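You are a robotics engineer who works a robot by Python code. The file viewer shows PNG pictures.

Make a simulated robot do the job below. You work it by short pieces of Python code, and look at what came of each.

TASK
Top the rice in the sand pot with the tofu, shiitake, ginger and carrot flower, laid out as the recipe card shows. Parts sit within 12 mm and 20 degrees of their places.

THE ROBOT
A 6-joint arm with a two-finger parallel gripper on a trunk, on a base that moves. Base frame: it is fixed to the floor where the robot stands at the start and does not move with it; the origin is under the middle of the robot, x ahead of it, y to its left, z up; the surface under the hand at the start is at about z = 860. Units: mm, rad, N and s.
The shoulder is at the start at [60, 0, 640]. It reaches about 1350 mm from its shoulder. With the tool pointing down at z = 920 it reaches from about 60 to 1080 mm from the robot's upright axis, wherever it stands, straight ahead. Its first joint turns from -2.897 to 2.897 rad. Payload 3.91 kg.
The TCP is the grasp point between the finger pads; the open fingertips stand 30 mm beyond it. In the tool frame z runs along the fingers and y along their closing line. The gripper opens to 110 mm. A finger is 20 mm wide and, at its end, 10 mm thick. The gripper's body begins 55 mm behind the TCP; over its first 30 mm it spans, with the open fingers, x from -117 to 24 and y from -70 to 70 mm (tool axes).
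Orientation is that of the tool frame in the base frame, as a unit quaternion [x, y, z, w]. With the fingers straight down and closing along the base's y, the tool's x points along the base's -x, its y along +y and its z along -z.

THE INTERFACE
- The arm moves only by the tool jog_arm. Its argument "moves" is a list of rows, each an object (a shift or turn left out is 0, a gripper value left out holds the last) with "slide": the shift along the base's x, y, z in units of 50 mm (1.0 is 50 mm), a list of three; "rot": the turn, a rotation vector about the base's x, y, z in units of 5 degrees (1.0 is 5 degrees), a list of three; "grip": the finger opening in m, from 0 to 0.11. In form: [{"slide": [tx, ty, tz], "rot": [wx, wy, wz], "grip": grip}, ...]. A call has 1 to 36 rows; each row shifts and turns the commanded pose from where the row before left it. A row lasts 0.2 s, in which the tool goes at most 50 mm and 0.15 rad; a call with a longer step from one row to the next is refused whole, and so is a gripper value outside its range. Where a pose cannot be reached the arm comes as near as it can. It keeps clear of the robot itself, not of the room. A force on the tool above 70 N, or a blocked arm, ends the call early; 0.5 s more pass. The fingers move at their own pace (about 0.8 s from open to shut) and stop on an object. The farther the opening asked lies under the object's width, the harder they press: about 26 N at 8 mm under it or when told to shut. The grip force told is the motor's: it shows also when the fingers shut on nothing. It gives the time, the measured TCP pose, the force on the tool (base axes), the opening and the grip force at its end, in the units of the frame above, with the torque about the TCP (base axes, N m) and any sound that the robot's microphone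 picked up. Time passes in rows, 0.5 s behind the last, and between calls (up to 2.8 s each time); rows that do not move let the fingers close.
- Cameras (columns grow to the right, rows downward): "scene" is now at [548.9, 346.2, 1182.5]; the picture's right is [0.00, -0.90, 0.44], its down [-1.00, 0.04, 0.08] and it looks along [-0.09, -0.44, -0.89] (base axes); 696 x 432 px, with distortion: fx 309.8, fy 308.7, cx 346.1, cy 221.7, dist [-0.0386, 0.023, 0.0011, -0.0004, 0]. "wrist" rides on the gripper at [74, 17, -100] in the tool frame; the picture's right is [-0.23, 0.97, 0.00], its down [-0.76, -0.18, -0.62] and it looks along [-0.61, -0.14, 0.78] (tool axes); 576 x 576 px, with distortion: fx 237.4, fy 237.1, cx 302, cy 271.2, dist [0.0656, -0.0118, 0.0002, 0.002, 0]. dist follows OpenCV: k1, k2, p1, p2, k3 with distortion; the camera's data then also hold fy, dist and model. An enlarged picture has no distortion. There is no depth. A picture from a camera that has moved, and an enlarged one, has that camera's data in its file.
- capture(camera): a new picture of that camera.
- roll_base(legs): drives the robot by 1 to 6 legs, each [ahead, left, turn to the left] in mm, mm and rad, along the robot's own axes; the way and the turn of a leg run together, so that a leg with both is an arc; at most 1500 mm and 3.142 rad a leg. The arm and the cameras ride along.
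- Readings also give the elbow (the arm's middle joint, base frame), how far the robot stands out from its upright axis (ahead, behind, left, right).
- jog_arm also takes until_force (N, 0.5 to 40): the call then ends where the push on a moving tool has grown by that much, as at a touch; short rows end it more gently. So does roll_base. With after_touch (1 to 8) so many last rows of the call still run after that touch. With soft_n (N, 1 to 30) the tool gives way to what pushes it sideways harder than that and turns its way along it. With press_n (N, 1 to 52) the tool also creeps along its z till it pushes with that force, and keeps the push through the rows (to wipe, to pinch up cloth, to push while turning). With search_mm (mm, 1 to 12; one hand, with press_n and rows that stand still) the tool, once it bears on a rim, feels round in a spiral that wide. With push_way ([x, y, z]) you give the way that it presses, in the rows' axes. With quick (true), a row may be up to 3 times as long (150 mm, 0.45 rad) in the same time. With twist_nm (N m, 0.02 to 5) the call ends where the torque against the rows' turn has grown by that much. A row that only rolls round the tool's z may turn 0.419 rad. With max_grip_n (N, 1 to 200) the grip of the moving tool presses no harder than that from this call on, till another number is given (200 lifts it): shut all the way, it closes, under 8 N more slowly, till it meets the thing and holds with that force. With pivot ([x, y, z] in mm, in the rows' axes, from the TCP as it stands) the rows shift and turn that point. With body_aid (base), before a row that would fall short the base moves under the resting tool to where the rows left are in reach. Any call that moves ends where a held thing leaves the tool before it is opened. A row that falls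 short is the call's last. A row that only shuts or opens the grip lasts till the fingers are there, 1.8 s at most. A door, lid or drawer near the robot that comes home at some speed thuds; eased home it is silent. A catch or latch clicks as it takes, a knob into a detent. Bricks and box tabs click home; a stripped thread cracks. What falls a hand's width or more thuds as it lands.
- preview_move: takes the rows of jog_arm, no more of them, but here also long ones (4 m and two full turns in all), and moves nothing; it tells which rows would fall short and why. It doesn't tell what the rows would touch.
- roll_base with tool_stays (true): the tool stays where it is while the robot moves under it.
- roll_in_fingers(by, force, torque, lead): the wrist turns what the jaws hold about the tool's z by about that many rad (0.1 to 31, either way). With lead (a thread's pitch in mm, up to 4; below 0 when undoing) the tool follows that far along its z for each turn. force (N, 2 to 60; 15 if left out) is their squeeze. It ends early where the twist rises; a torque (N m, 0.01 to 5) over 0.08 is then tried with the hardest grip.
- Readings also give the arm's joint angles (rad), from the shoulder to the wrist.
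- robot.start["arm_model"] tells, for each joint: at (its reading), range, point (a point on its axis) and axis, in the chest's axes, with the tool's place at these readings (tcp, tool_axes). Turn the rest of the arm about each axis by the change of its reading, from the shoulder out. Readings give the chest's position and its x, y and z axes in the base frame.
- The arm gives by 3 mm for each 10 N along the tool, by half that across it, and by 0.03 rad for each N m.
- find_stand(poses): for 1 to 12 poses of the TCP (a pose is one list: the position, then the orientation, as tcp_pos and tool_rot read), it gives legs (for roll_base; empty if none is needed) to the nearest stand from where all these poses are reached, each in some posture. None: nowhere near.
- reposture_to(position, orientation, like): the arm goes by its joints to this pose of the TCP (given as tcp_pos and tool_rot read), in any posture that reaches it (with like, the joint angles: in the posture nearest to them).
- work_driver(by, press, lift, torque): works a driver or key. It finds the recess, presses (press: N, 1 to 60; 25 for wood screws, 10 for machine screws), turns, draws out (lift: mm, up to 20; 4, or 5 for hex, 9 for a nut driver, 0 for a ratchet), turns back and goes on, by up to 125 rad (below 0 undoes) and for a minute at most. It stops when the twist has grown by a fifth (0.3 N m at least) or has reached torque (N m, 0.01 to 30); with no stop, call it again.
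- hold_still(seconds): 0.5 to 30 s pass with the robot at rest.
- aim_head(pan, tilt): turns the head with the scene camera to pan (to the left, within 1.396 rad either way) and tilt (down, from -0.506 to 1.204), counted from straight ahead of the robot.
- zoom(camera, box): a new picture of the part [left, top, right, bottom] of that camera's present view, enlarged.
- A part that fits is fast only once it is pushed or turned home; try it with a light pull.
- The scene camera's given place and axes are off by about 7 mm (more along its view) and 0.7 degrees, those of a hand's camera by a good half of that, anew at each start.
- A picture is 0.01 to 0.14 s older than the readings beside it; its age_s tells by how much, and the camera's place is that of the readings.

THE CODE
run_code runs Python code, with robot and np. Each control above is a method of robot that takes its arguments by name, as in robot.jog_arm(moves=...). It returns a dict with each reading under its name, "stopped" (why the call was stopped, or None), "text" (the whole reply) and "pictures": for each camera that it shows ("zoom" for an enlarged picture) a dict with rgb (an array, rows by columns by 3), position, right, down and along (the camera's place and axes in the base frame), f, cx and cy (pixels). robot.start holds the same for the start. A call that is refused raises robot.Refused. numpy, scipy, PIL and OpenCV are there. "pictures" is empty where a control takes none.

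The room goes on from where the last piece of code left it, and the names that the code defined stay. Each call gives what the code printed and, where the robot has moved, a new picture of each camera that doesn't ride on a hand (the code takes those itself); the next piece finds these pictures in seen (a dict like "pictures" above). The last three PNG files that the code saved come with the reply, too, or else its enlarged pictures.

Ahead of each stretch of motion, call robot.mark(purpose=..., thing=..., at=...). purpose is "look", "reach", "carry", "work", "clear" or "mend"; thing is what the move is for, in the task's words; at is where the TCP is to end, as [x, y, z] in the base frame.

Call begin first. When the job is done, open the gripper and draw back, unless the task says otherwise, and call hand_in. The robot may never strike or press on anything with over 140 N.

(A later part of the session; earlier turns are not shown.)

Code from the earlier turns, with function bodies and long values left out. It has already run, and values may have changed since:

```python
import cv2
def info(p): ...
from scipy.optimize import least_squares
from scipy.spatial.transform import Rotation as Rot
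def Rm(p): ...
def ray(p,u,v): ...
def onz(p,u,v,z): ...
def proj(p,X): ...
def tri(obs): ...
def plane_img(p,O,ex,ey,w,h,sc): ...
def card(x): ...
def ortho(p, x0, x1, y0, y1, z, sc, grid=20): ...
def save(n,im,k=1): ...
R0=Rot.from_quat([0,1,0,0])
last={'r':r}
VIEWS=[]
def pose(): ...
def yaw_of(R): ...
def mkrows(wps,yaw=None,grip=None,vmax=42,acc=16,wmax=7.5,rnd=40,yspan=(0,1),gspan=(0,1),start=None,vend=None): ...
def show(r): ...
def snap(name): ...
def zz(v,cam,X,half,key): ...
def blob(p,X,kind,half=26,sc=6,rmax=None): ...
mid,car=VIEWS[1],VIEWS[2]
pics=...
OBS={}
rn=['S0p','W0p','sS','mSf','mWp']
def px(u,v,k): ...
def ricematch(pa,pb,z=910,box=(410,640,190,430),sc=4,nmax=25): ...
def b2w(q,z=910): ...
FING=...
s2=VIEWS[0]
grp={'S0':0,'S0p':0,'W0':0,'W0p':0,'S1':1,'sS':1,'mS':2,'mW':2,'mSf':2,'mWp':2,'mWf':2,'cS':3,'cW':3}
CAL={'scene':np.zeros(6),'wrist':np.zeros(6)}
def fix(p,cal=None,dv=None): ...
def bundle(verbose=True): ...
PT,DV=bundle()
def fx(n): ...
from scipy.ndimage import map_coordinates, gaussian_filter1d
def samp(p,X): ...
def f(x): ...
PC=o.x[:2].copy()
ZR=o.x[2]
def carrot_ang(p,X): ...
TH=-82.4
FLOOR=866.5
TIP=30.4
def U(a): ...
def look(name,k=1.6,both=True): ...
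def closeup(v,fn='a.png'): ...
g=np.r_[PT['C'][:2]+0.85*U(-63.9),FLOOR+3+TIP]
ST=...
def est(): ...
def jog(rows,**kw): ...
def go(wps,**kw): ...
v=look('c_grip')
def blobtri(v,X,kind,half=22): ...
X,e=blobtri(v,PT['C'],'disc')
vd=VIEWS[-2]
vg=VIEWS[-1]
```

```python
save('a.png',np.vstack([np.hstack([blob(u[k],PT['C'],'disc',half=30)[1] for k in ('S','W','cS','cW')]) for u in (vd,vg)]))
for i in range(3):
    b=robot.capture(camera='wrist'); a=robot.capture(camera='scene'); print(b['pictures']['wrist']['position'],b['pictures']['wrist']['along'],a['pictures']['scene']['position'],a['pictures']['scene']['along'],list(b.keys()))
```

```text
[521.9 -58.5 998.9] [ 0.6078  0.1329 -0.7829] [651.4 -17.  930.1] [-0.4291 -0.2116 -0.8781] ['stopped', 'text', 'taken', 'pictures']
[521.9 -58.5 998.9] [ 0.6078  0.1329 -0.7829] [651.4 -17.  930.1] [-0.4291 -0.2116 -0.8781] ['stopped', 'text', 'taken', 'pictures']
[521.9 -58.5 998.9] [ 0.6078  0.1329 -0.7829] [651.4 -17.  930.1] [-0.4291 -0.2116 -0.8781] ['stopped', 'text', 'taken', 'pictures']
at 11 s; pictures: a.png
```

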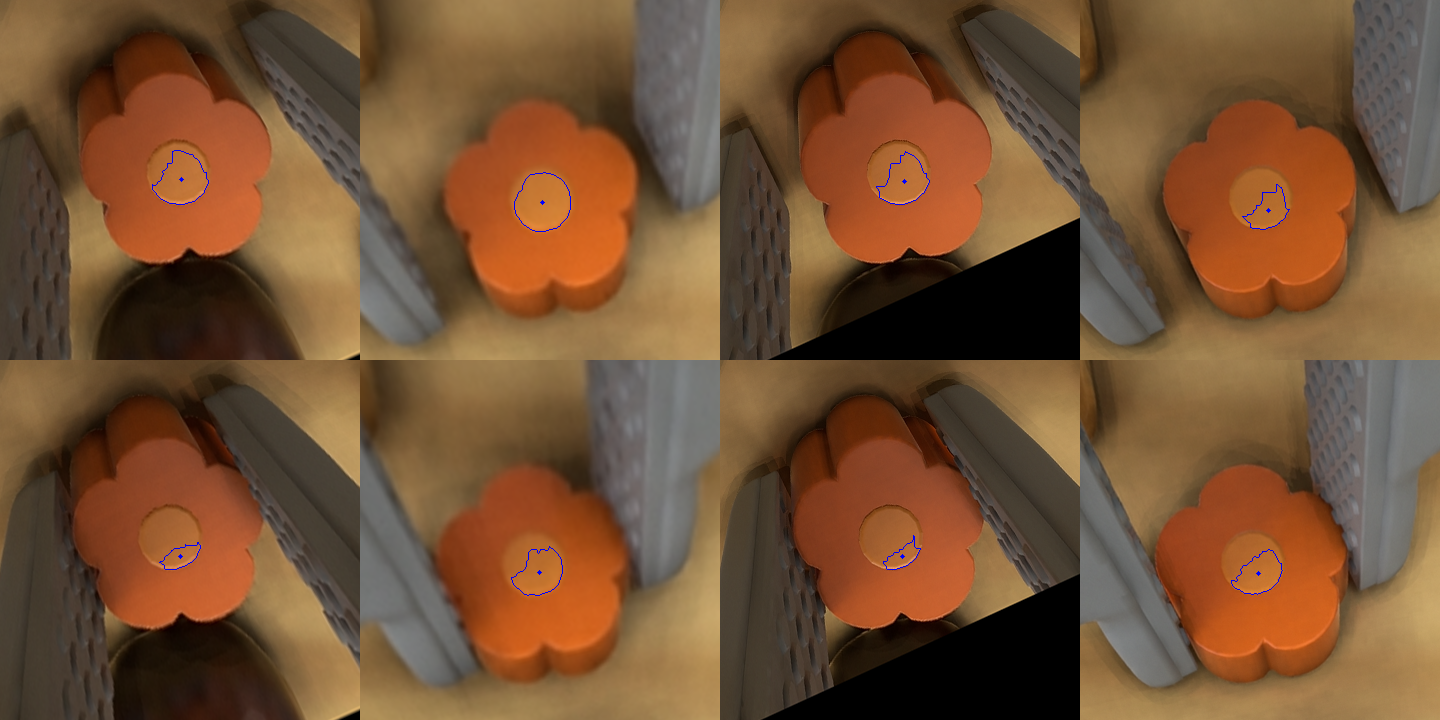

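```python
_blob=blob
def blob(p,X,kind,half=26,sc=6):
    if kind!='disc': return _blob(p,X,kind,half,sc)
    X=np.array(X,float)
    im=plane_img(p,X+[half,half,0],np.array([0,-1.,0]),np.array([-1.,0,0]),2*half,2*half,sc)
    f=cv2.GaussianBlur(im.astype(np.float32),(0,0),1.0); q=(f[...,1]-f[...,2])/(f[...,0]-f[...,2]+1e-3)
    org=(q<0.40)&(f[...,0]-f[...,2]>70)
    cs,_=cv2.findContours(cv2.morphologyEx(org.astype(np.uint8),cv2.MORPH_OPEN,np.ones((5,5))),cv2.RETR_EXTERNAL,cv2.CHAIN_APPROX_NONE)
    c=max(cs,key=cv2.contourArea); reg=np.zeros(org.shape,np.uint8); cv2.drawContours(reg,[c],-1,1,-1); reg=cv2.erode(reg,np.ones((4*sc+1,)*2))>0
    yy,xx=np.mgrid[-7*sc:7*sc+1,-7*sc:7*sc+1]; rr=np.hypot(xx,yy)/sc; k=(rr<5.2)/np.sum(rr<5.2)-((rr>=5.2)&(rr<7))/np.sum((rr>=5.2)&(rr<7))
    sco=cv2.filter2D(np.clip(q,0,0.7),-1,k.astype(np.float32))*reg; cy,cx=np.unravel_index(sco.argmax(),sco.shape)
    im=im.copy(); cv2.circle(im,(int(cx),int(cy)),int(5.2*sc),(0,0,255),1)
    return X+[half-cy/sc,half-cx/sc,0],im
# nominal camera poses in the tool frame
NOM={}
for cam in ('scene','wrist'):
    us=VIEWS[:5]
    NOM[cam]=(np.mean([u['rot'].inv().apply(u[cam]['position']-u['tcp']) for u in us],0),Rot.concatenate([u['rot'].inv()*Rot.from_matrix(Rm(u[cam])) for u in us]).mean())
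def toolpose(u):
    Rs=[u['rot']]+[Rot.from_matrix(Rm(u[c]))*NOM[c][1].inv() for c in NOM]; R=Rot.concatenate(Rs).mean()
    Ps=[u['tcp']]+[u[c]['position']-R.apply(NOM[c][0]) for c in NOM]
    return np.mean(Ps,0),R,np.round(np.array(Ps)-np.mean(Ps,0),1),np.round([(x*R.inv()).as_rotvec()*1000 for x in Rs],1)
for u in VIEWS: print(u['name'],*[x.tolist() for x in toolpose(u)[2:]])
def rigid(p,u):
    P,R=toolpose(u)[:2]; q=dict(p); c=p['cam']; q['position']=P+R.apply(NOM[c][0]); q['right'],q['down'],q['along']=(R*NOM[c][1]).as_matrix().T; return q
def raw(p,u): return rigid(p,u)   # pose is rebuilt, so it does not matter if p was corrected
for n,u in [('sS',s2),('mS',mid),('mW',mid),('mSf',mid),('mWp',mid),('mWf',mid),('cS',car),('cW',car)]: pics[n]=rigid(pics[n],u)
for pre,u,gi in (('d',vd,4),('g',vg,5)):
    for k in ('S','W','cS','cW'): pics[pre+k]=rigid(u[k],u); grp[pre+k]=gi
T=[]
for pre,key in (('d','C'),('g','Cg')):
    for k in ('cS','cW'):
        p=fix(pics[pre+k]); Y,im=blob(p,[595,-44,877],'disc'); OBS[(key,pre+k)]=proj(p,Y)[0]; T.append(im)
    p=fix(pics[pre+'W'])
    for key,kind in (('M1','star'),('G1','ginger'),('G2','ginger'),('M3','star')):
        Y,im=blob(p,PT[key],kind); T.append(im)
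        if Y is not None: OBS[(key,pre+'W')]=proj(p,Y)[0]
save('a.png',np.vstack([np.hstack(T[:6]),np.hstack(T[6:])]))
F2=[]
for p,vv,op,a,b,o in FING:
    P,R=toolpose(vv)[:2]; F2.append((rigid(p,vv),{'tcp':P,'rot':R},op,a,b,o))
FING=F2
save('b.png',vg['wrist']['rgb'],1.5)
```

```text
start2 [[-0.2, 0.2, 0.2], [-0.0, 0.3, 0.1], [0.3, -0.4, -0.3]] [[1.2, -0.8, 0.1], [-0.1, -0.1, -0.5], [-1.1, 0.9, 0.4]]
mid [[-0.1, 0.4, -0.3], [-0.2, -0.0, -0.3], [0.4, -0.4, 0.7]] [[-0.3, -1.0, -0.3], [-0.4, 0.7, -0.4], [0.7, 0.3, 0.7]]
carrot [[0.1, 0.2, 0.2], [-0.2, 0.0, -0.5], [0.1, -0.3, 0.3]] [[-0.8, 0.6, -0.1], [0.4, 0.7, -0.7], [0.5, -1.3, 0.8]]
c_down [[-0.0, -0.2, 0.0], [0.4, -0.1, 0.3], [-0.4, 0.3, -0.3]] [[0.1, 0.7, 0.1], [-0.1, -0.7, 0.8], [-0.1, 0.1, -0.9]]
c_grip [[0.5, -0.5, -0.1], [0.2, 0.0, 0.4], [-0.6, 0.4, -0.3]] [[-0.6, 0.1, 0.1], [0.3, -0.4, 0.8], [0.3, 0.4, -1.0]]
at 11 s; pictures: a.png, b.png
```

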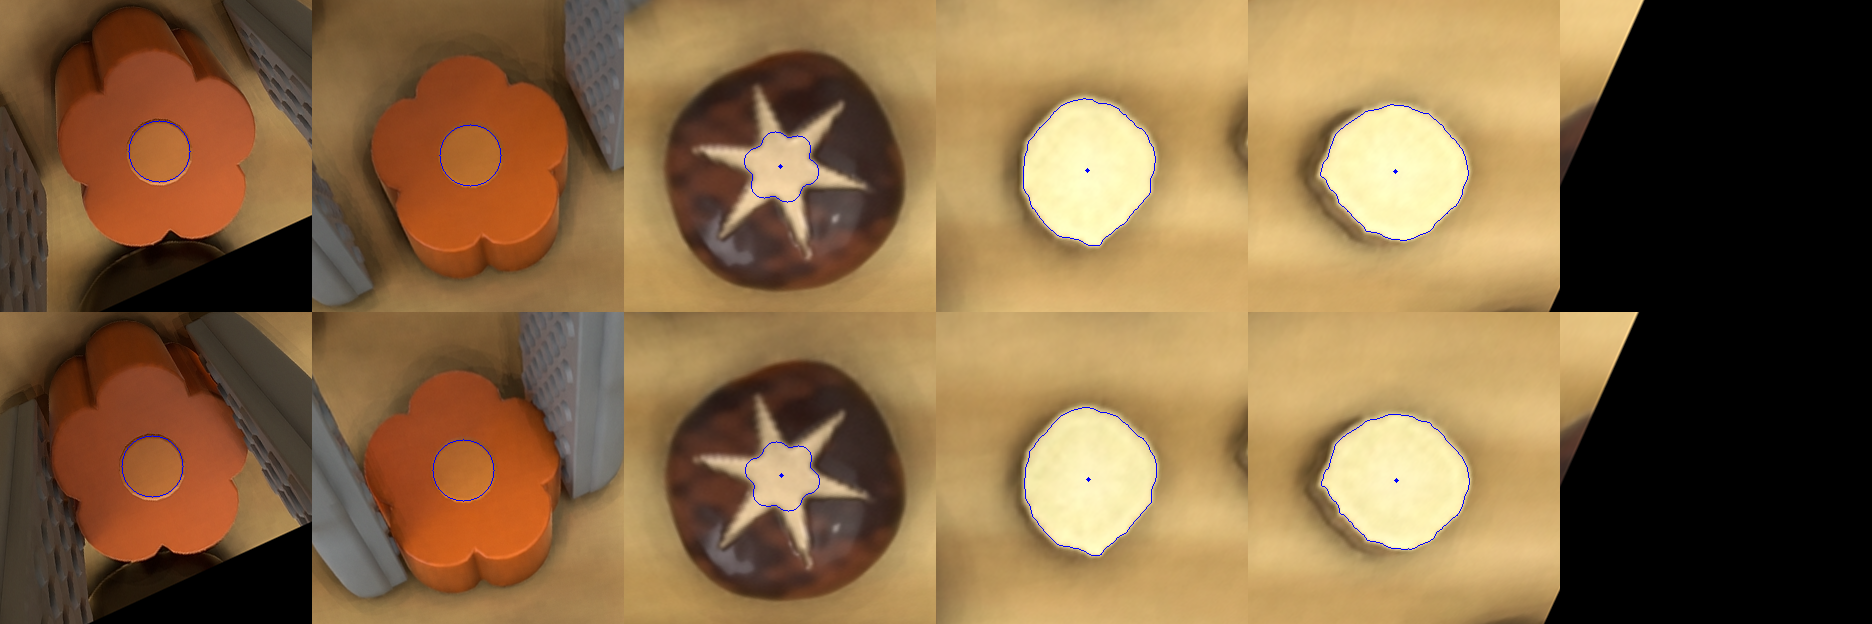

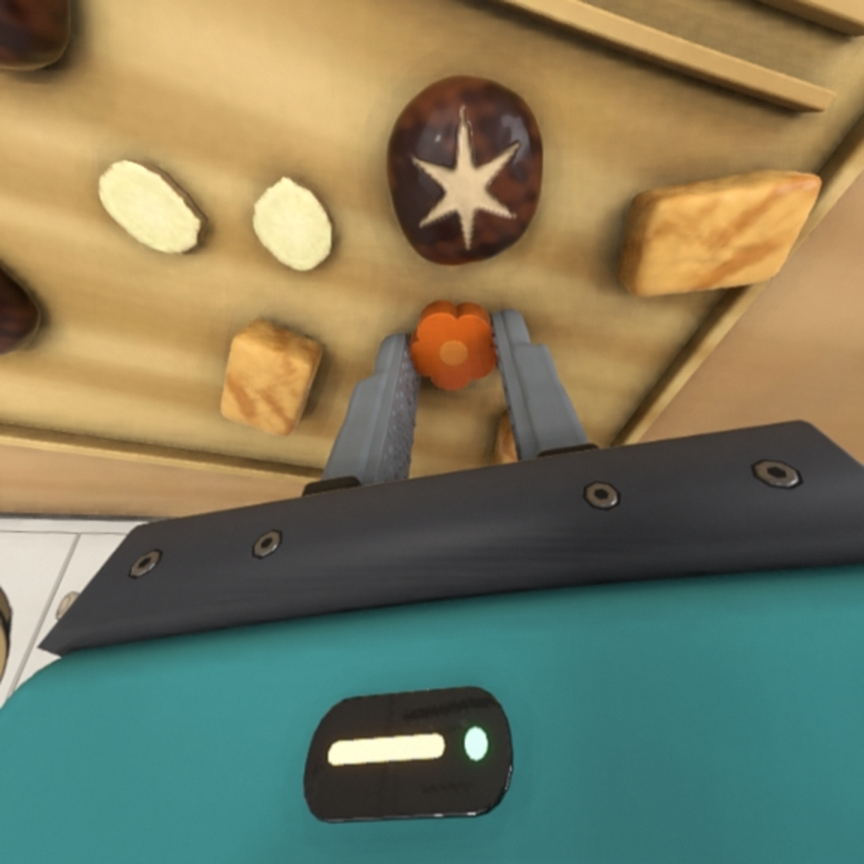

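```python
CAL={k:np.r_[c[:6],0.] for k,c in CAL.items()}
def fix(p,cal=None,dv=None):
    c=(CAL if cal is None else cal)[p['cam']]; R=Rm(p); q=dict(p)
    pos=np.array(p['position'])+R@c[:3]; R2=R@Rot.from_rotvec(c[3:6]).as_matrix()
    if dv is not None:
        Rd=Rot.from_rotvec(dv[3:6]).as_matrix(); c0=p.get('piv',pos)
        pos=c0+Rd@(pos-c0)+dv[:3]; R2=Rd@R2
    q['position']=pos;q['right'],q['down'],q['along']=R2.T
    q['f']=p['f']*(1+c[6])
    if 'fy' in p: q['fy']=p['fy']*(1+c[6])
    return q
gv={0:s2,1:s2,2:mid,3:car,4:vd,5:vg}
for n in pics: pics[n]['piv']=gv[grp[n]]['tcp']
grp['S1']=6; grp['S0']=grp['S0p']=7
def bundle(fs=0.01,sp=0.8,sr=0.003):
    names=sorted({k for k,_ in OBS}); names=[k for k in names if sum(1 for a,_ in OBS if a==k)>=2]
    X0=np.array([tri([(fix(pics[n]),*OBS[(a,n)]) for a,n in OBS if a==k])[0] for k in names]); ng=max(grp.values())+1
    idx={k:i for i,k in enumerate(names)}
    by={n:[(idx[a],OBS[(a,m)]) for a,m in OBS if m==n and a in idx] for n in pics}; by={n:(np.array([i for i,_ in L]),np.array([o for _,o in L])) for n,L in by.items() if L}
    def un(x): return {'scene':x[:7],'wrist':x[7:14]},x[14:17],x[17:17+6*ng].reshape(-1,6),x[17+6*ng:].reshape(-1,3)
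    sig=np.tile([sp]*3+[sr]*3,(ng,1)); sig[6:8]*=3
    def res(x,parts=False):
        cal,fg,dv,X=un(x); out={}
        for n,(ii,oo) in by.items():
            p=fix(pics[n],cal,dv[grp[n]]); d=np.linalg.norm(X[ii]-p['position'],axis=1)[:,None]
            sg=np.array([0.3 if names[i][0]=='r' else 0.2 for i in ii])[:,None]
            out[n]=((proj(p,X[ii])-oo)/p['f']*d/sg).ravel()
        ff=[]
        for p,vv,op,a,b,o in FING:
            q=fix(p,cal); Xf=vv['tcp']+vv['rot'].apply([a*fg[0],b*(op/2+fg[1]),fg[2]])
            ff.append((proj(q,Xf)[0]-o)/q['f']*np.linalg.norm(Xf-q['position'])/0.3)
        out['fing']=np.concatenate(ff)
        out['prior']=np.r_[cal['scene']/([5,5,8]+[.012]*3+[fs]),cal['wrist']/([3,3,5]+[.007]*3+[fs]),(fg-[10,0.5,30])/[1,1,0.7],(dv/sig).ravel()]
        return out if parts else np.concatenate(list(out.values()))
    x0=np.r_[CAL['scene'],CAL['wrist'],10,.5,30,np.zeros(6*ng),X0.ravel()]
    o=least_squares(res,x0,loss='soft_l1',f_scale=2,x_scale='jac',max_nfev=30)
    cal,fg,dv,X=un(o.x); CAL.update(cal)
    cov=np.linalg.inv(o.jac.T@o.jac); sd=np.sqrt(np.diag(cov))
    print({k:np.round(np.r_[c[:3],np.degrees(c[3:6]),c[6]*100],2) for k,c in cal.items()},fg.round(2)); print(np.round(dv*([1]*3+[1000]*3),2))
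    print({n:round(float(np.sqrt(np.mean(e**2))),2) for n,e in res(o.x,True).items()})
    PT=dict(zip(names,X))
    for k in names:
        if k[0]!='r': print(k,PT[k].round(1),sd[17+6*ng+3*idx[k]:][:3].round(1))
    Rr=np.array([PT[k] for k in names if k[0]=='r']); A=np.c_[Rr[:,:2]-Rr[:,:2].mean(0),np.ones(len(Rr))]; co=np.linalg.lstsq(A,Rr[:,2],rcond=None)[0]; print('rice',co,np.std(A@co-Rr[:,2]))
    return PT,dv
np.set_printoptions(suppress=True,linewidth=150)
PT,DV=bundle()
```

```text
{'scene': array([ 7.49,  1.92,  4.3 , -0.34, -0.43,  0.66,  0.39]), 'wrist': array([-1.98,  2.  ,  9.9 , -0.1 ,  0.52,  0.29, -0.21])} [ 9.64  0.92 29.94]
[[ 0.07  0.04  0.34  1.18 -0.76 -0.56]
 [ 0.27 -0.1   0.11 -0.9  -0.25  0.17]
 [-0.22 -0.31 -0.52 -0.93  0.74 -0.07]
 [-0.3   0.09 -0.48  1.28  0.05 -0.07]
 [ 0.27  0.02  0.31 -0.79 -0.12  1.33]
 [-0.17  0.26  0.43 -0.52 -0.13  1.1 ]
 [ 0.42 -0.12 -0.59  1.08 -1.57 -2.81]
 [ 0.21  0.05 -1.29 -1.9  -0.31 -1.18]]
{'S0': 0.19, 'S1': 0.12, 'W0': 0.25, 'mS': 0.34, 'mW': 0.36, 'cS': 0.71, 'cW': 0.58, 'S0p': 0.11, 'W0p': 0.12, 'sS': 0.14, 'mSf': 0.16, 'mWp': 0.13, 'dW': 0.32, 'dcS': 0.42, 'dcW': 0.54, 'gW': 0.23, 'gcS': 0.22, 'gcW': 0.23, 'fing': 1.35, 'prior': 0.49}
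C [596.1 -44.9 877.6] [0.5 0.5 0.8]
Cg [595.3 -43.4 877.8] [0.5 0.5 0.9]
G1 [ 567.5 -100.8  869.9] [0.5 0.5 0.9]
G2 [ 572.8 -141.2  869.8] [0.5 0.6 0.9]
G3 [ 548.3 -217.1  869.9] [0.6 0.8 1. ]
M1 [544.1 -52.  882.1] [0.5 0.5 0.8]
M3 [ 615.3 -211.1  881.8] [0.6 0.7 0.9]
rice [  0.00190062   0.00289668 911.42939092] 0.07431455129884715
at 11 s; pictures: none, as the robot has not moved
```

```python
def cam(p,u):
    q=rigid(p,u); return fix(q)
def look(name):
    v=snap(name); v['scene']['cam']='scene'; v['wrist']['cam']='wrist'
    v['P'],v['R']=toolpose(v)[:2]
    v['S']=cam(v['scene'],v); v['W']=cam(v['wrist'],v); return v
def closeup(v,fn='a.png'):
    a=robot.zoom(camera='scene',box=[130,150,510,388])['pictures']['zoom']; a['cam']='scene'
    b=robot.zoom(camera='wrist',box=[215,140,395,320])['pictures']['zoom']; b['cam']='wrist'
    v['cS']=cam(a,v); v['cW']=cam(b,v)
    A=cv2.resize(a['rgb'],(int(696*576/434),576),interpolation=cv2.INTER_CUBIC)
    if fn: save(fn,np.hstack([A,b['rgb']]))
def rimfit(PS,x0=None,fixzr=False):
    x0=np.r_[PC,ZR,92.8] if x0 is None else x0
    Oo=[];Dd=[]
    for p in PS:
        for a in np.radians(np.arange(0,360,3)):
            rr=np.arange(87,99,0.2); X=np.c_[x0[0]+rr*np.cos(a),x0[1]+rr*np.sin(a),np.full(len(rr),x0[2])]
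            if ((X[0]-p['position'])@p['along'])<0.45*np.linalg.norm(X[0]-p['position']): continue
            c,ok=samp(p,X)
            if not ok.all(): continue
            g=gaussian_filter1d(c[:,0]-c[:,2],2,order=1); i=np.argmax(g)
            if g[i]>2.5 and 5<i<len(rr)-8 and c[i+7,0]-c[i+7,2]>45 and c[i-5,0]<130:
                d=X[i]-p['position']; Oo.append(p['position']); Dd.append(d/np.linalg.norm(d))
    Oo=np.array(Oo);Dd=np.array(Dd)
    def f(x):
        P=Oo+Dd*((x[2]-Oo[:,2])/Dd[:,2])[:,None]; return np.r_[np.hypot(P[:,0]-x[0],P[:,1]-x[1])-x[3],(x[3]-92.8)*(10 if fixzr else 0)]
    o=least_squares(f,x0,loss='soft_l1',f_scale=.3); return o.x.round(2),len(Oo),np.median(abs(o.fun)).round(2)
x=rimfit([fx(n) for n in rn]); print(x); PC=x[0][:2]; ZR=x[0][2]
TIP=30.0; FLOOR=865.0
Pg,Rg=toolpose(vg)[:2]; off=Rg.inv().apply(PT['Cg']-Pg); print('in hand',off)
ang=carrot_ang(fx('gcS'),PT['Cg']); print(ang)
def yawR(y): return Rot.from_euler('z',y,degrees=True)*R0
yp=7.6
tgt=np.r_[PC,0]-yawR(yp).apply(off)*[1,1,0]; tgt[2]=958
robot.mark(purpose='carry',thing='carrot flower',at=[float(tgt[0]),float(tgt[1]),944.5])
p=pose()[0]
r=go([[p[0],p[1],978],[tgt[0],tgt[1],990],tgt],yaw=yp,yspan=(.1,.85))
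v=look('c_over'); closeup(v); save('b.png',v['wrist']['rgb'],1.5)
print(rimfit([v['S'],v['W']],fixzr=True))
X,e=blobtri(v,v['P']+v['R'].apply(off),'disc'); print(X,e,v['R'].inv().apply(X-v['P']))
```

```text
(array([519.96, 294.55, 931.74,  92.66]), 337, np.float64(0.08))
in hand [ 1.61996688  0.65921639 20.56163169]
(np.float64(24.362457693852416), np.float64(8.0), np.float64(16.59999999999997))
t 14.2 tcp [522.3, 296.9, 957.6] yaw 7.8 [-0.068, 0.998, -0.003, 0.001] F [-0.3, -0.4, -0.5] open 31.2 gf 6.6 stop None J [-0.572, -0.073, 0.0, 1.857, -0.005, 1.358, 0.44]
   err [-0.8  1.1  0.6] rot err [-0.34 -0.14  0.2 ]
(array([520.24, 294.61, 932.16,  92.27]), 66, np.float64(0.1))
[521.20989843 296.22027183 936.74061907] [0.2, 0.2] [ 1.7011634  -0.01124589 20.86647302]
at 14 s; pictures: scene, a.png, b.png
```

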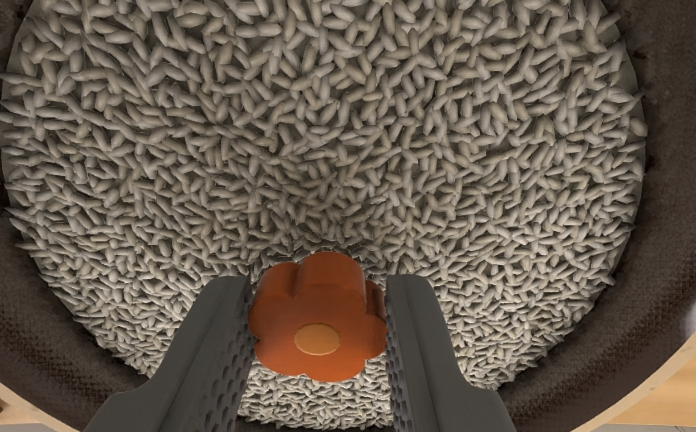

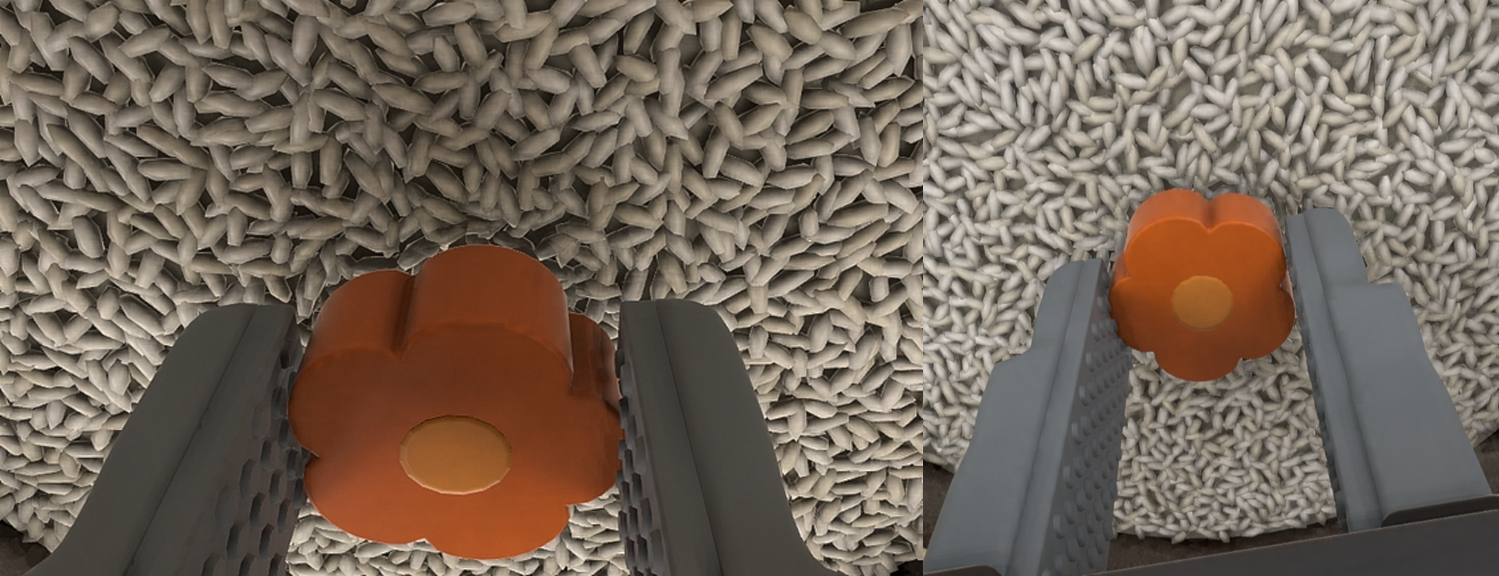

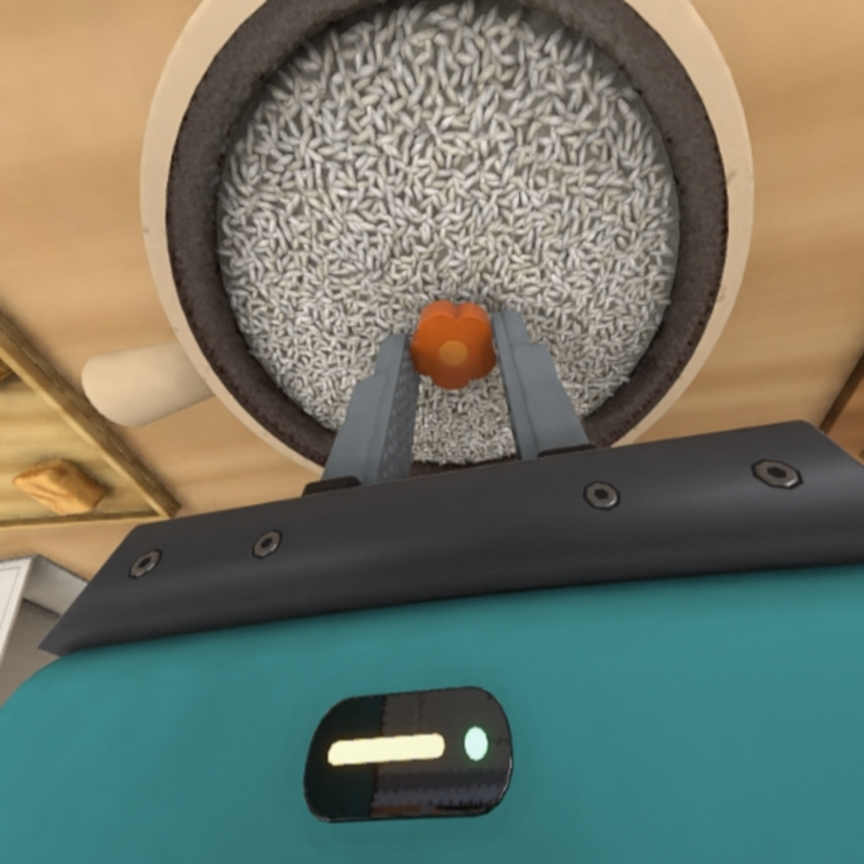

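```python
def lower(dxy,dist,extra=4,force=2.5,fine=1.0):
    """dist: expected way to the touch; slows toward it"""
    st=[];rem=dist-2.5
    if rem>0:
        n=int(np.ceil(rem/4.5)); st=[rem/n]*n
    n1=max(len(st),1); st+= [fine]*int(np.ceil((min(dist,2.5)+extra)/fine))
    rows=[{'slide':[float(dxy[0])/n1/50*(i<n1),float(dxy[1])/n1/50*(i<n1),-s/50]} for i,s in enumerate(st)]
    return jog(rows,until_force=force)
PC=np.array([520.1,294.6])
r=lower(PC-X[:2],13.3,extra=5)
v=look('c_touch'); closeup(v)
X,e=blobtri(v,v['P']+v['R'].apply(off),'disc'); print(X,e,v['R'].inv().apply(X-v['P']))
```

```text
time: 16.5
tcp_pos: [521.8, 296.0, 944.3]
tool_rot: [-0.068, 0.998, -0.002, 0.001]
ft_force: [-0.6, 0.6, 1.1]
torque: [-0.03, 0.0, 0.0]
opening: 31.2
gripper_force: 7.1
joint angles: [-0.569, -0.075, 0.0, 1.881, -0.003, 1.333, 0.436]
elbow: [63.3, 1.3, 1235.0]
joints allow a turn about the tool's z of: [2.443, -3.316]
robot x, y, heading: [-0.5, -1.2, 0.003]
stands out: [636.0, 305.0, 358.0, 305.0]
chest position: [61.2, 0.7, 639.6]
chest axes: [[1.0, 0.0, -0.0023], [0.0, 1.0, -0.0009], [0.0023, 0.0009, 1.0]]
head pan, tilt: [-0.002, 0.497]
stopped in row 9: the force on the tool changed by as much as was asked; the commanded pose now lies on the row's line, as far along as the tool got
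t 16.5 tcp [521.8, 296.0, 944.3] yaw 7.8 [-0.068, 0.998, -0.002, 0.001] F [-0.6, 0.6, 1.1] open 31.2 gf 7.1 stop stopped in row 9: the force on the tool changed by as much as was asked; the commanded pose now lies on the row's line, as far along as the tool got J [-0.569, -0.075, 0.0, 1.881, -0.003, 1.333, 0.436]
   err [-1.3 -1.   0.9] rot err [-0.22 -0.13  0.2 ]
[520.28740234 293.9523351  923.29845029] [0.2, 0.2] [ 1.70173125 -0.01113876 20.8652257 ]
at 16 s; pictures: scene, a.png
```

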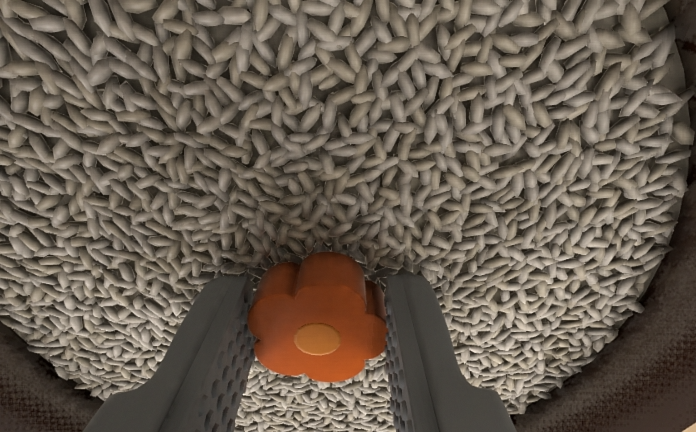

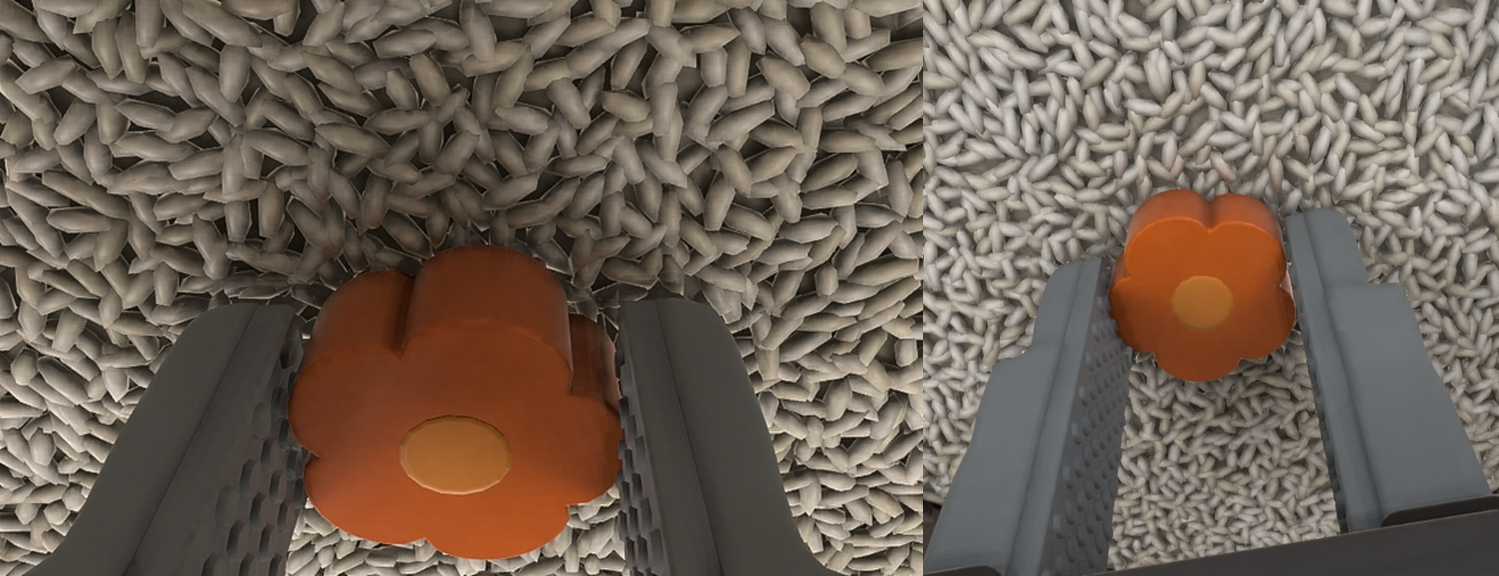

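```python
def release(op,up=40):
    p,R=est()
    robot.mark(purpose='clear',thing=last['thing'],at=(p+[0,0,up]).round(1).tolist())
    return jog([{'grip':op/1000}]+mkrows([p+[0,0,up]],start=(p,R),vmax=25,acc=9,vend=1.2))
def transit(to,yaw,grip=None,zc=985):
    p,_=est(); to=np.array(to,float); w=[]
    if p[2]<zc-12: w.append([p[0],p[1],zc])
    w+= [[to[0],to[1],max(zc-8,to[2]+15)],to]
    return go(w,yaw=yaw,grip=grip,yspan=(.05,.9))
def potview(v,fn,z=923):
    ims=[]
    for k in ('W','S'):
        im=ortho(v[k],PC[0]-100,PC[0]+100,PC[1]-100,PC[1]+100,z,4,0).copy()
        def P(q): return (int(round((PC[1]+100-q[1])*4)),int(round((PC[0]+100-q[0])*4)))
        cv2.circle(im,P(PC),int(17*4),(0,255,0),1); cv2.line(im,P(PC),P(PC+25*U(TH)),(0,255,0),1)
        for a in (90,210,330):
            c=PC+52*U(TH+a); e1=U(TH+a);e2=U(TH+a+90)
            cv2.polylines(im,[np.array([P(c+21*i*e1+14*j*e2) for i,j in ((1,1),(1,-1),(-1,-1),(-1,1))])],True,(0,255,0),1)
        for a in (30,150,270): cv2.circle(im,P(PC+56*U(TH+a)),int(22*4),(0,255,0),1)
        ims.append(im)
    save(fn,np.hstack(ims))
def boxov(v,c,ang,fn,h=17,zb=None,L=42,Wd=28):
    zb=FLOOR if zb is None else zb; ims=[]
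    for k,cm in (('S','scene'),('W','wrist')):
        z=cam(zz(v,cm,[c[0],c[1],zb+10],90 if cm=='scene' else 75,'t'+k),v); v['t'+k]=z
        half=40; sc=9
        im=ortho(z,c[0]-half,c[0]+half,c[1]-half,c[1]+half,zb+h,sc,0).copy()
        def P(X):
            o=z['position']; X=np.array(X,float); q=o+(X-o)*(zb+h-o[2])/(X[2]-o[2]); return (int(round((c[1]+half-q[1])*sc)),int(round((c[0]+half-q[0])*sc)))
        cs=[np.array(c[:2])+L/2*i*U(ang)+Wd/2*j*U(ang+90) for i,j in ((1,1),(1,-1),(-1,-1),(-1,1))]
        cv2.polylines(im,[np.array([P(np.r_[q,zb+h]) for q in cs])],True,(0,0,255),1); cv2.polylines(im,[np.array([P(np.r_[q,zb]) for q in cs])],True,(0,255,0),1)
        ims.append(im)
    save(fn,np.hstack(ims))
RICE=FLOOR+46.0
last['thing']='carrot flower'
release(44)
v=look('c_done'); potview(v,'a.png')
T1=np.array([641.3,2.2]); a1=7.3
robot.mark(purpose='reach',thing='tofu',at=[T1[0],T1[1],898.5])
transit([T1[0],T1[1],940],a1)
v=look('t1_over'); boxov(v,T1,a1,'b.png')
```

```text
t 18.2 tcp [520.5, 292.9, 983.9] yaw 7.8 [-0.068, 0.998, -0.002, 0.0] F [0.5, -0.7, -0.4] open 44.3 gf 0.0 stop None J [-0.569, -0.084, 0.0, 1.819, -0.003, 1.408, 0.436]
   err [-2.6 -4.1  0.5] rot err [-0.23 -0.02  0.2 ]
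t 20.8 tcp [642.0, 1.1, 939.8] yaw 7.2 [-0.063, 0.998, -0.003, 0.002] F [-0.7, 0.0, -0.7] open 44.3 gf 0.1 stop None J [-0.003, -0.019, 0.0, 1.833, -0.005, 1.321, -0.12]
   err [-0.9 -3.   0.6] rot err [-0.33 -0.25 -0.08]
at 21 s; pictures: scene, a.png, b.png
```

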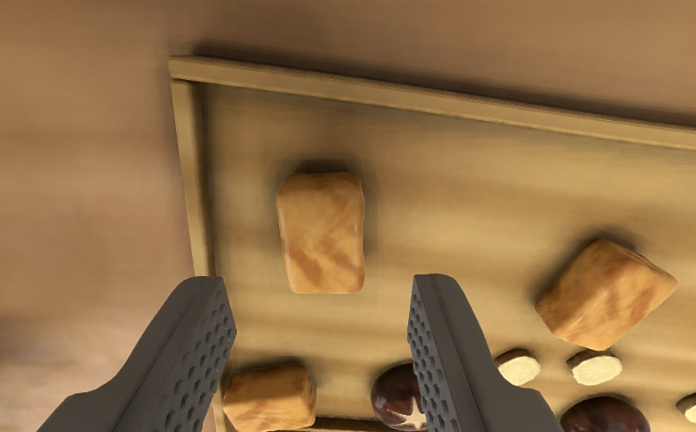

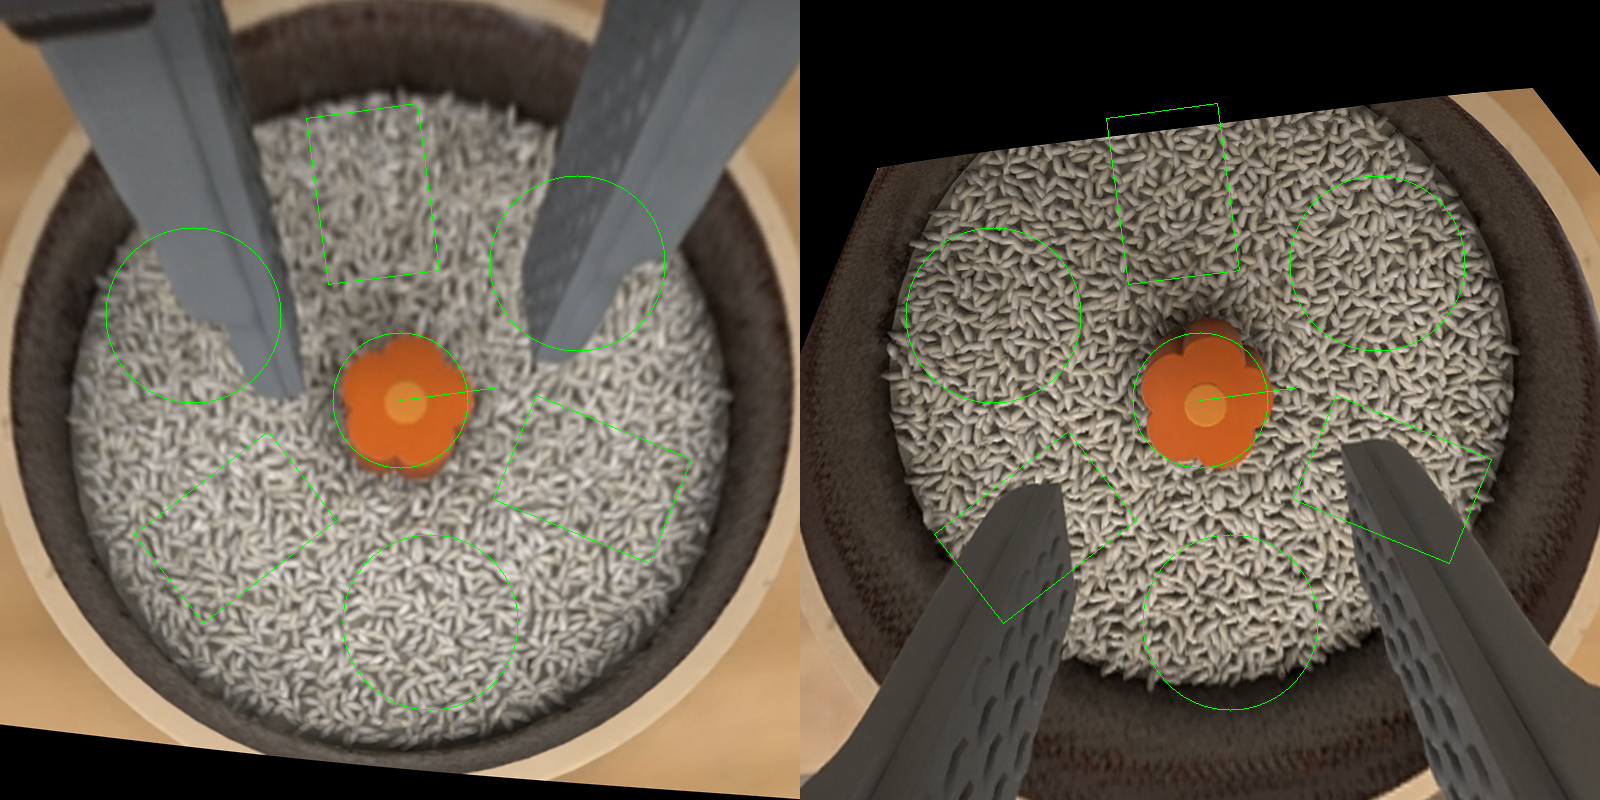

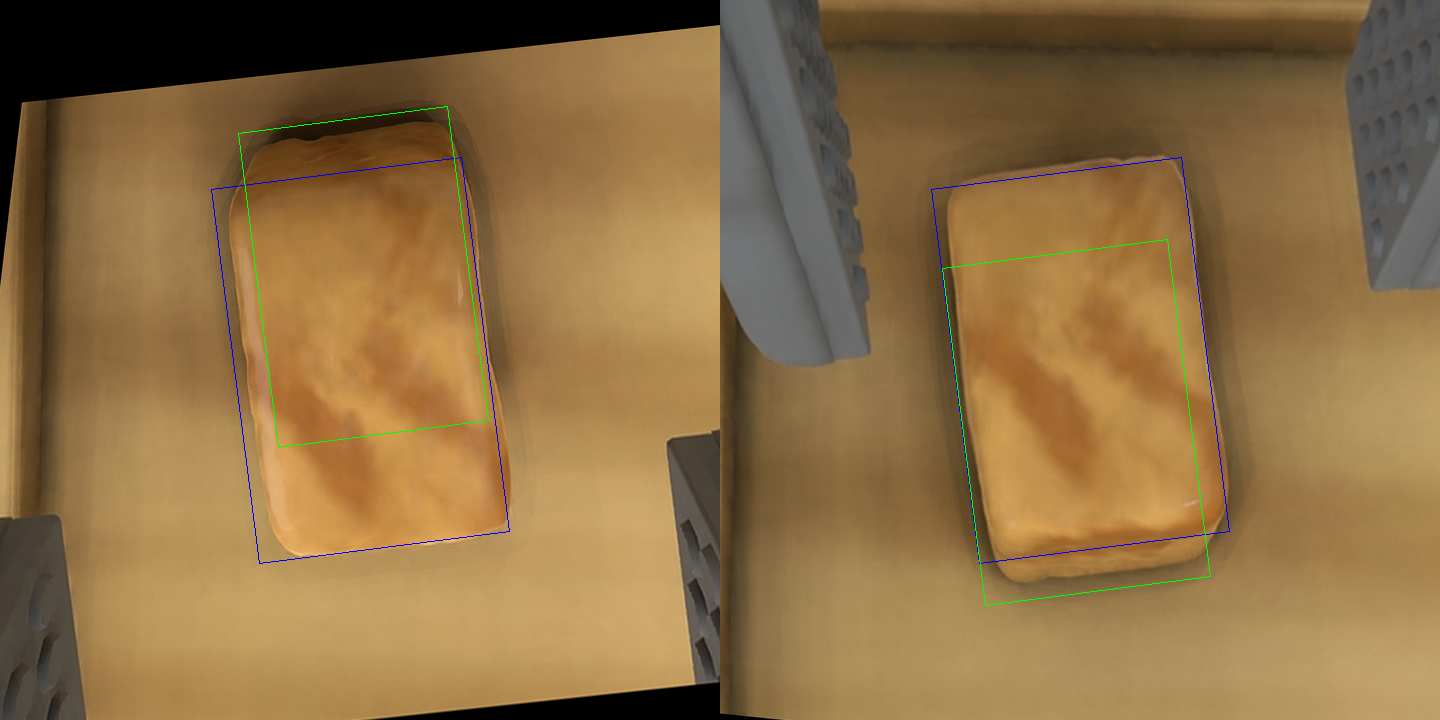

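```python
ST['cmd']=ST['cmd']-[1.1,2.8,0]; ST['err'][-1]=ST['err'][-1]+[1.1,2.8,0]; ST['err'][-2]=ST['err'][-2]+[1.1,2.8,0]
def jog(rows,**kw):
    r=robot.jog_arm(moves=rows,**kw); last['r']=r
    for x in rows:
        if 'grip' in x: last['g']=x['grip']*1000
        ST['cmd']=ST['cmd']+50*np.array(x.get('slide',[0,0,0])); ST['R']=Rot.from_rotvec(np.radians(5*np.array(x.get('rot',[0,0,0.]))))*ST['R']
    p,R=pose()
    if r['stopped']:
        if 'until_force' in kw: ST['cmd'][2]=p[2]-0.3
        else: ST['cmd']=p.copy(); ST['R']=R; print(r['text'])
    elif any('slide' in x for x in rows): ST['err'].append(p-ST['cmd'])
    show(r); print('   err',(p-ST['cmd']).round(1),'rot err',np.degrees((R*ST['R'].inv()).as_rotvec()).round(2)); return r
def est(): return ST['cmd']+np.mean(ST['err'][-8:],0),ST['R']
def pick(c,z,yaw,force,thing):
    last['thing']=thing
    robot.mark(purpose='reach',thing=thing,at=[float(c[0]),float(c[1]),float(z)])
    p,_=est()
    rows=mkrows([[c[0],c[1],z+(p[2]-z)*0.55],[c[0],c[1],z]],start=est(),yaw=yaw,vmax=22,acc=9,yspan=(0,.5))
    r=jog(rows)
    if r['stopped']: return r
    return jog([{'grip':0.0}],max_grip_n=force)
T1=np.array([641.0,1.6])
r=pick(T1,899,7.3,4,'tofu')
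v=look('t1_grip'); closeup(v); boxov(v,T1,a1,'b.png',h=19)
```

```text
t 22.4 tcp [640.6, 1.5, 898.2] yaw 7.2 [-0.063, 0.998, -0.003, 0.002] F [-0.2, -0.5, 0.3] open 44.3 gf 0.1 stop None J [-0.003, -0.005, 0.0, 1.895, -0.005, 1.246, -0.12]
   err [-1.5 -1.  -0.1] rot err [-0.33 -0.25 -0.08]
t 24.5 tcp [640.3, 1.9, 898.5] yaw 7.2 [-0.063, 0.998, -0.002, 0.0] F [-0.2, 0.2, 0.0] open 25.6 gf 5.3 stop None J [-0.003, -0.005, 0.0, 1.894, -0.003, 1.25, -0.12]
   err [-1.8 -0.6  0.2] rot err [-0.23 -0.01 -0.08]
at 25 s; pictures: scene, a.png, b.png
```

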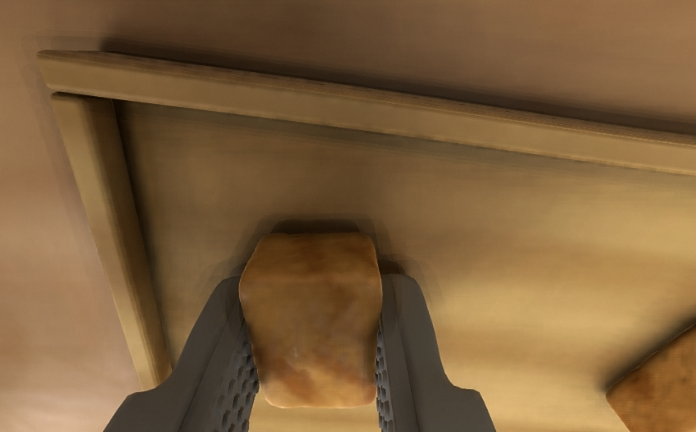

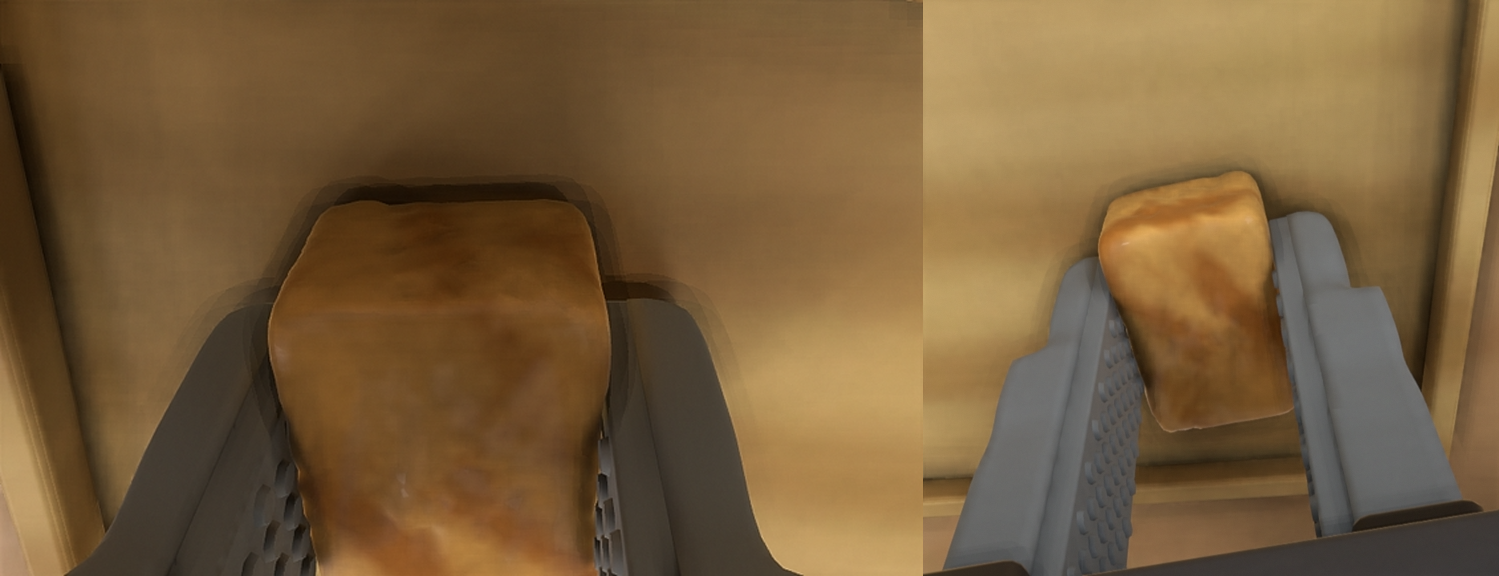

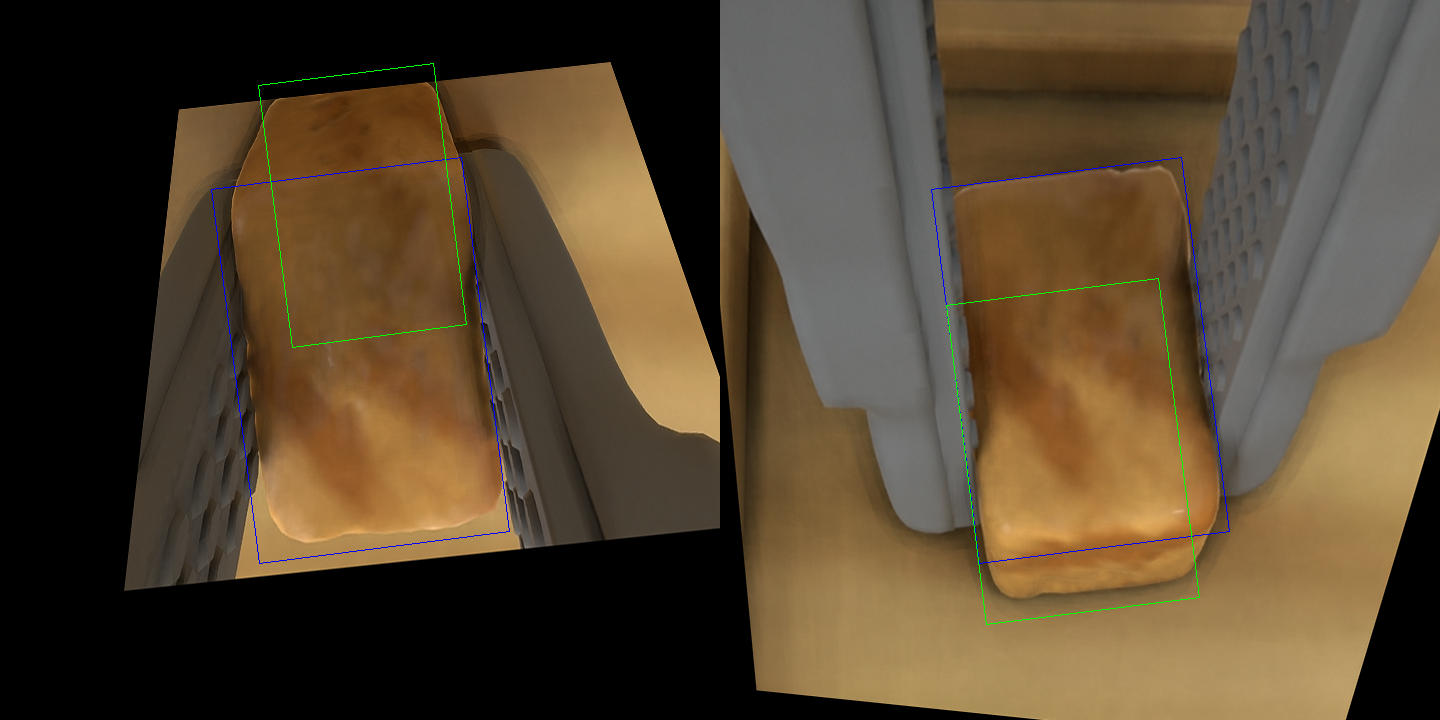

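```python
def carry_set(c,zt,yaw,thing,force=2.2,above=9):
    robot.mark(purpose='carry',thing=thing,at=[float(c[0]),float(c[1]),float(zt)])
    p,_=est()
    r=go([[p[0],p[1],980],[c[0],c[1],max(990,zt+40)],[c[0],c[1],zt+above]],yaw=yaw,yspan=(.08,.85))
    if r['stopped']: return r
    v=look('over'); d=np.array(c)-v['P'][:2]
    return lower(d*0.7,v['P'][2]-zt,extra=4,force=force)
TP={k:PC+52*U(TH+a) for k,a in (('A',90),('B',210),('C',330))}; print(TP)
zg=v['P'][2]
r=carry_set(TP['A'],zg+46,7.6,'tofu')
v=look('t1_set'); closeup(v); print(zg,v['P'])
```

```text
{'A': array([571.64320809, 301.47733229]), 'B': array([488.37245148, 335.79906145]), 'C': array([500.28434043, 246.52360625])}
t 27.8 tcp [571.1, 301.6, 954.7] yaw 7.7 [-0.067, 0.998, -0.001, 0.0] F [-0.1, -0.3, 0.0] open 25.6 gf 5.7 stop None J [-0.534, 0.0, 0.0, 1.784, -0.003, 1.356, 0.401]
   err [-1.7 -0.8  1.3] rot err [-0.11 -0.01  0.08]
t 29.8 tcp [571.6, 303.3, 945.1] yaw 7.7 [-0.067, 0.998, -0.001, 0.0] F [0.7, -0.1, 1.7] open 25.6 gf 4.8 stop stopped in row 8: the force on the tool changed by as much as was asked; the commanded pose now lies on the row's line, as far along as the tool got J [-0.536, 0.002, 0.0, 1.799, -0.003, 1.337, 0.401]
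   err [-1.1  0.9  0.3] rot err [-0.11 -0.01  0.08]
899.0641647797138 [571.46914151 302.45521989 944.88797351]
at 30 s; pictures: scene, a.png
```

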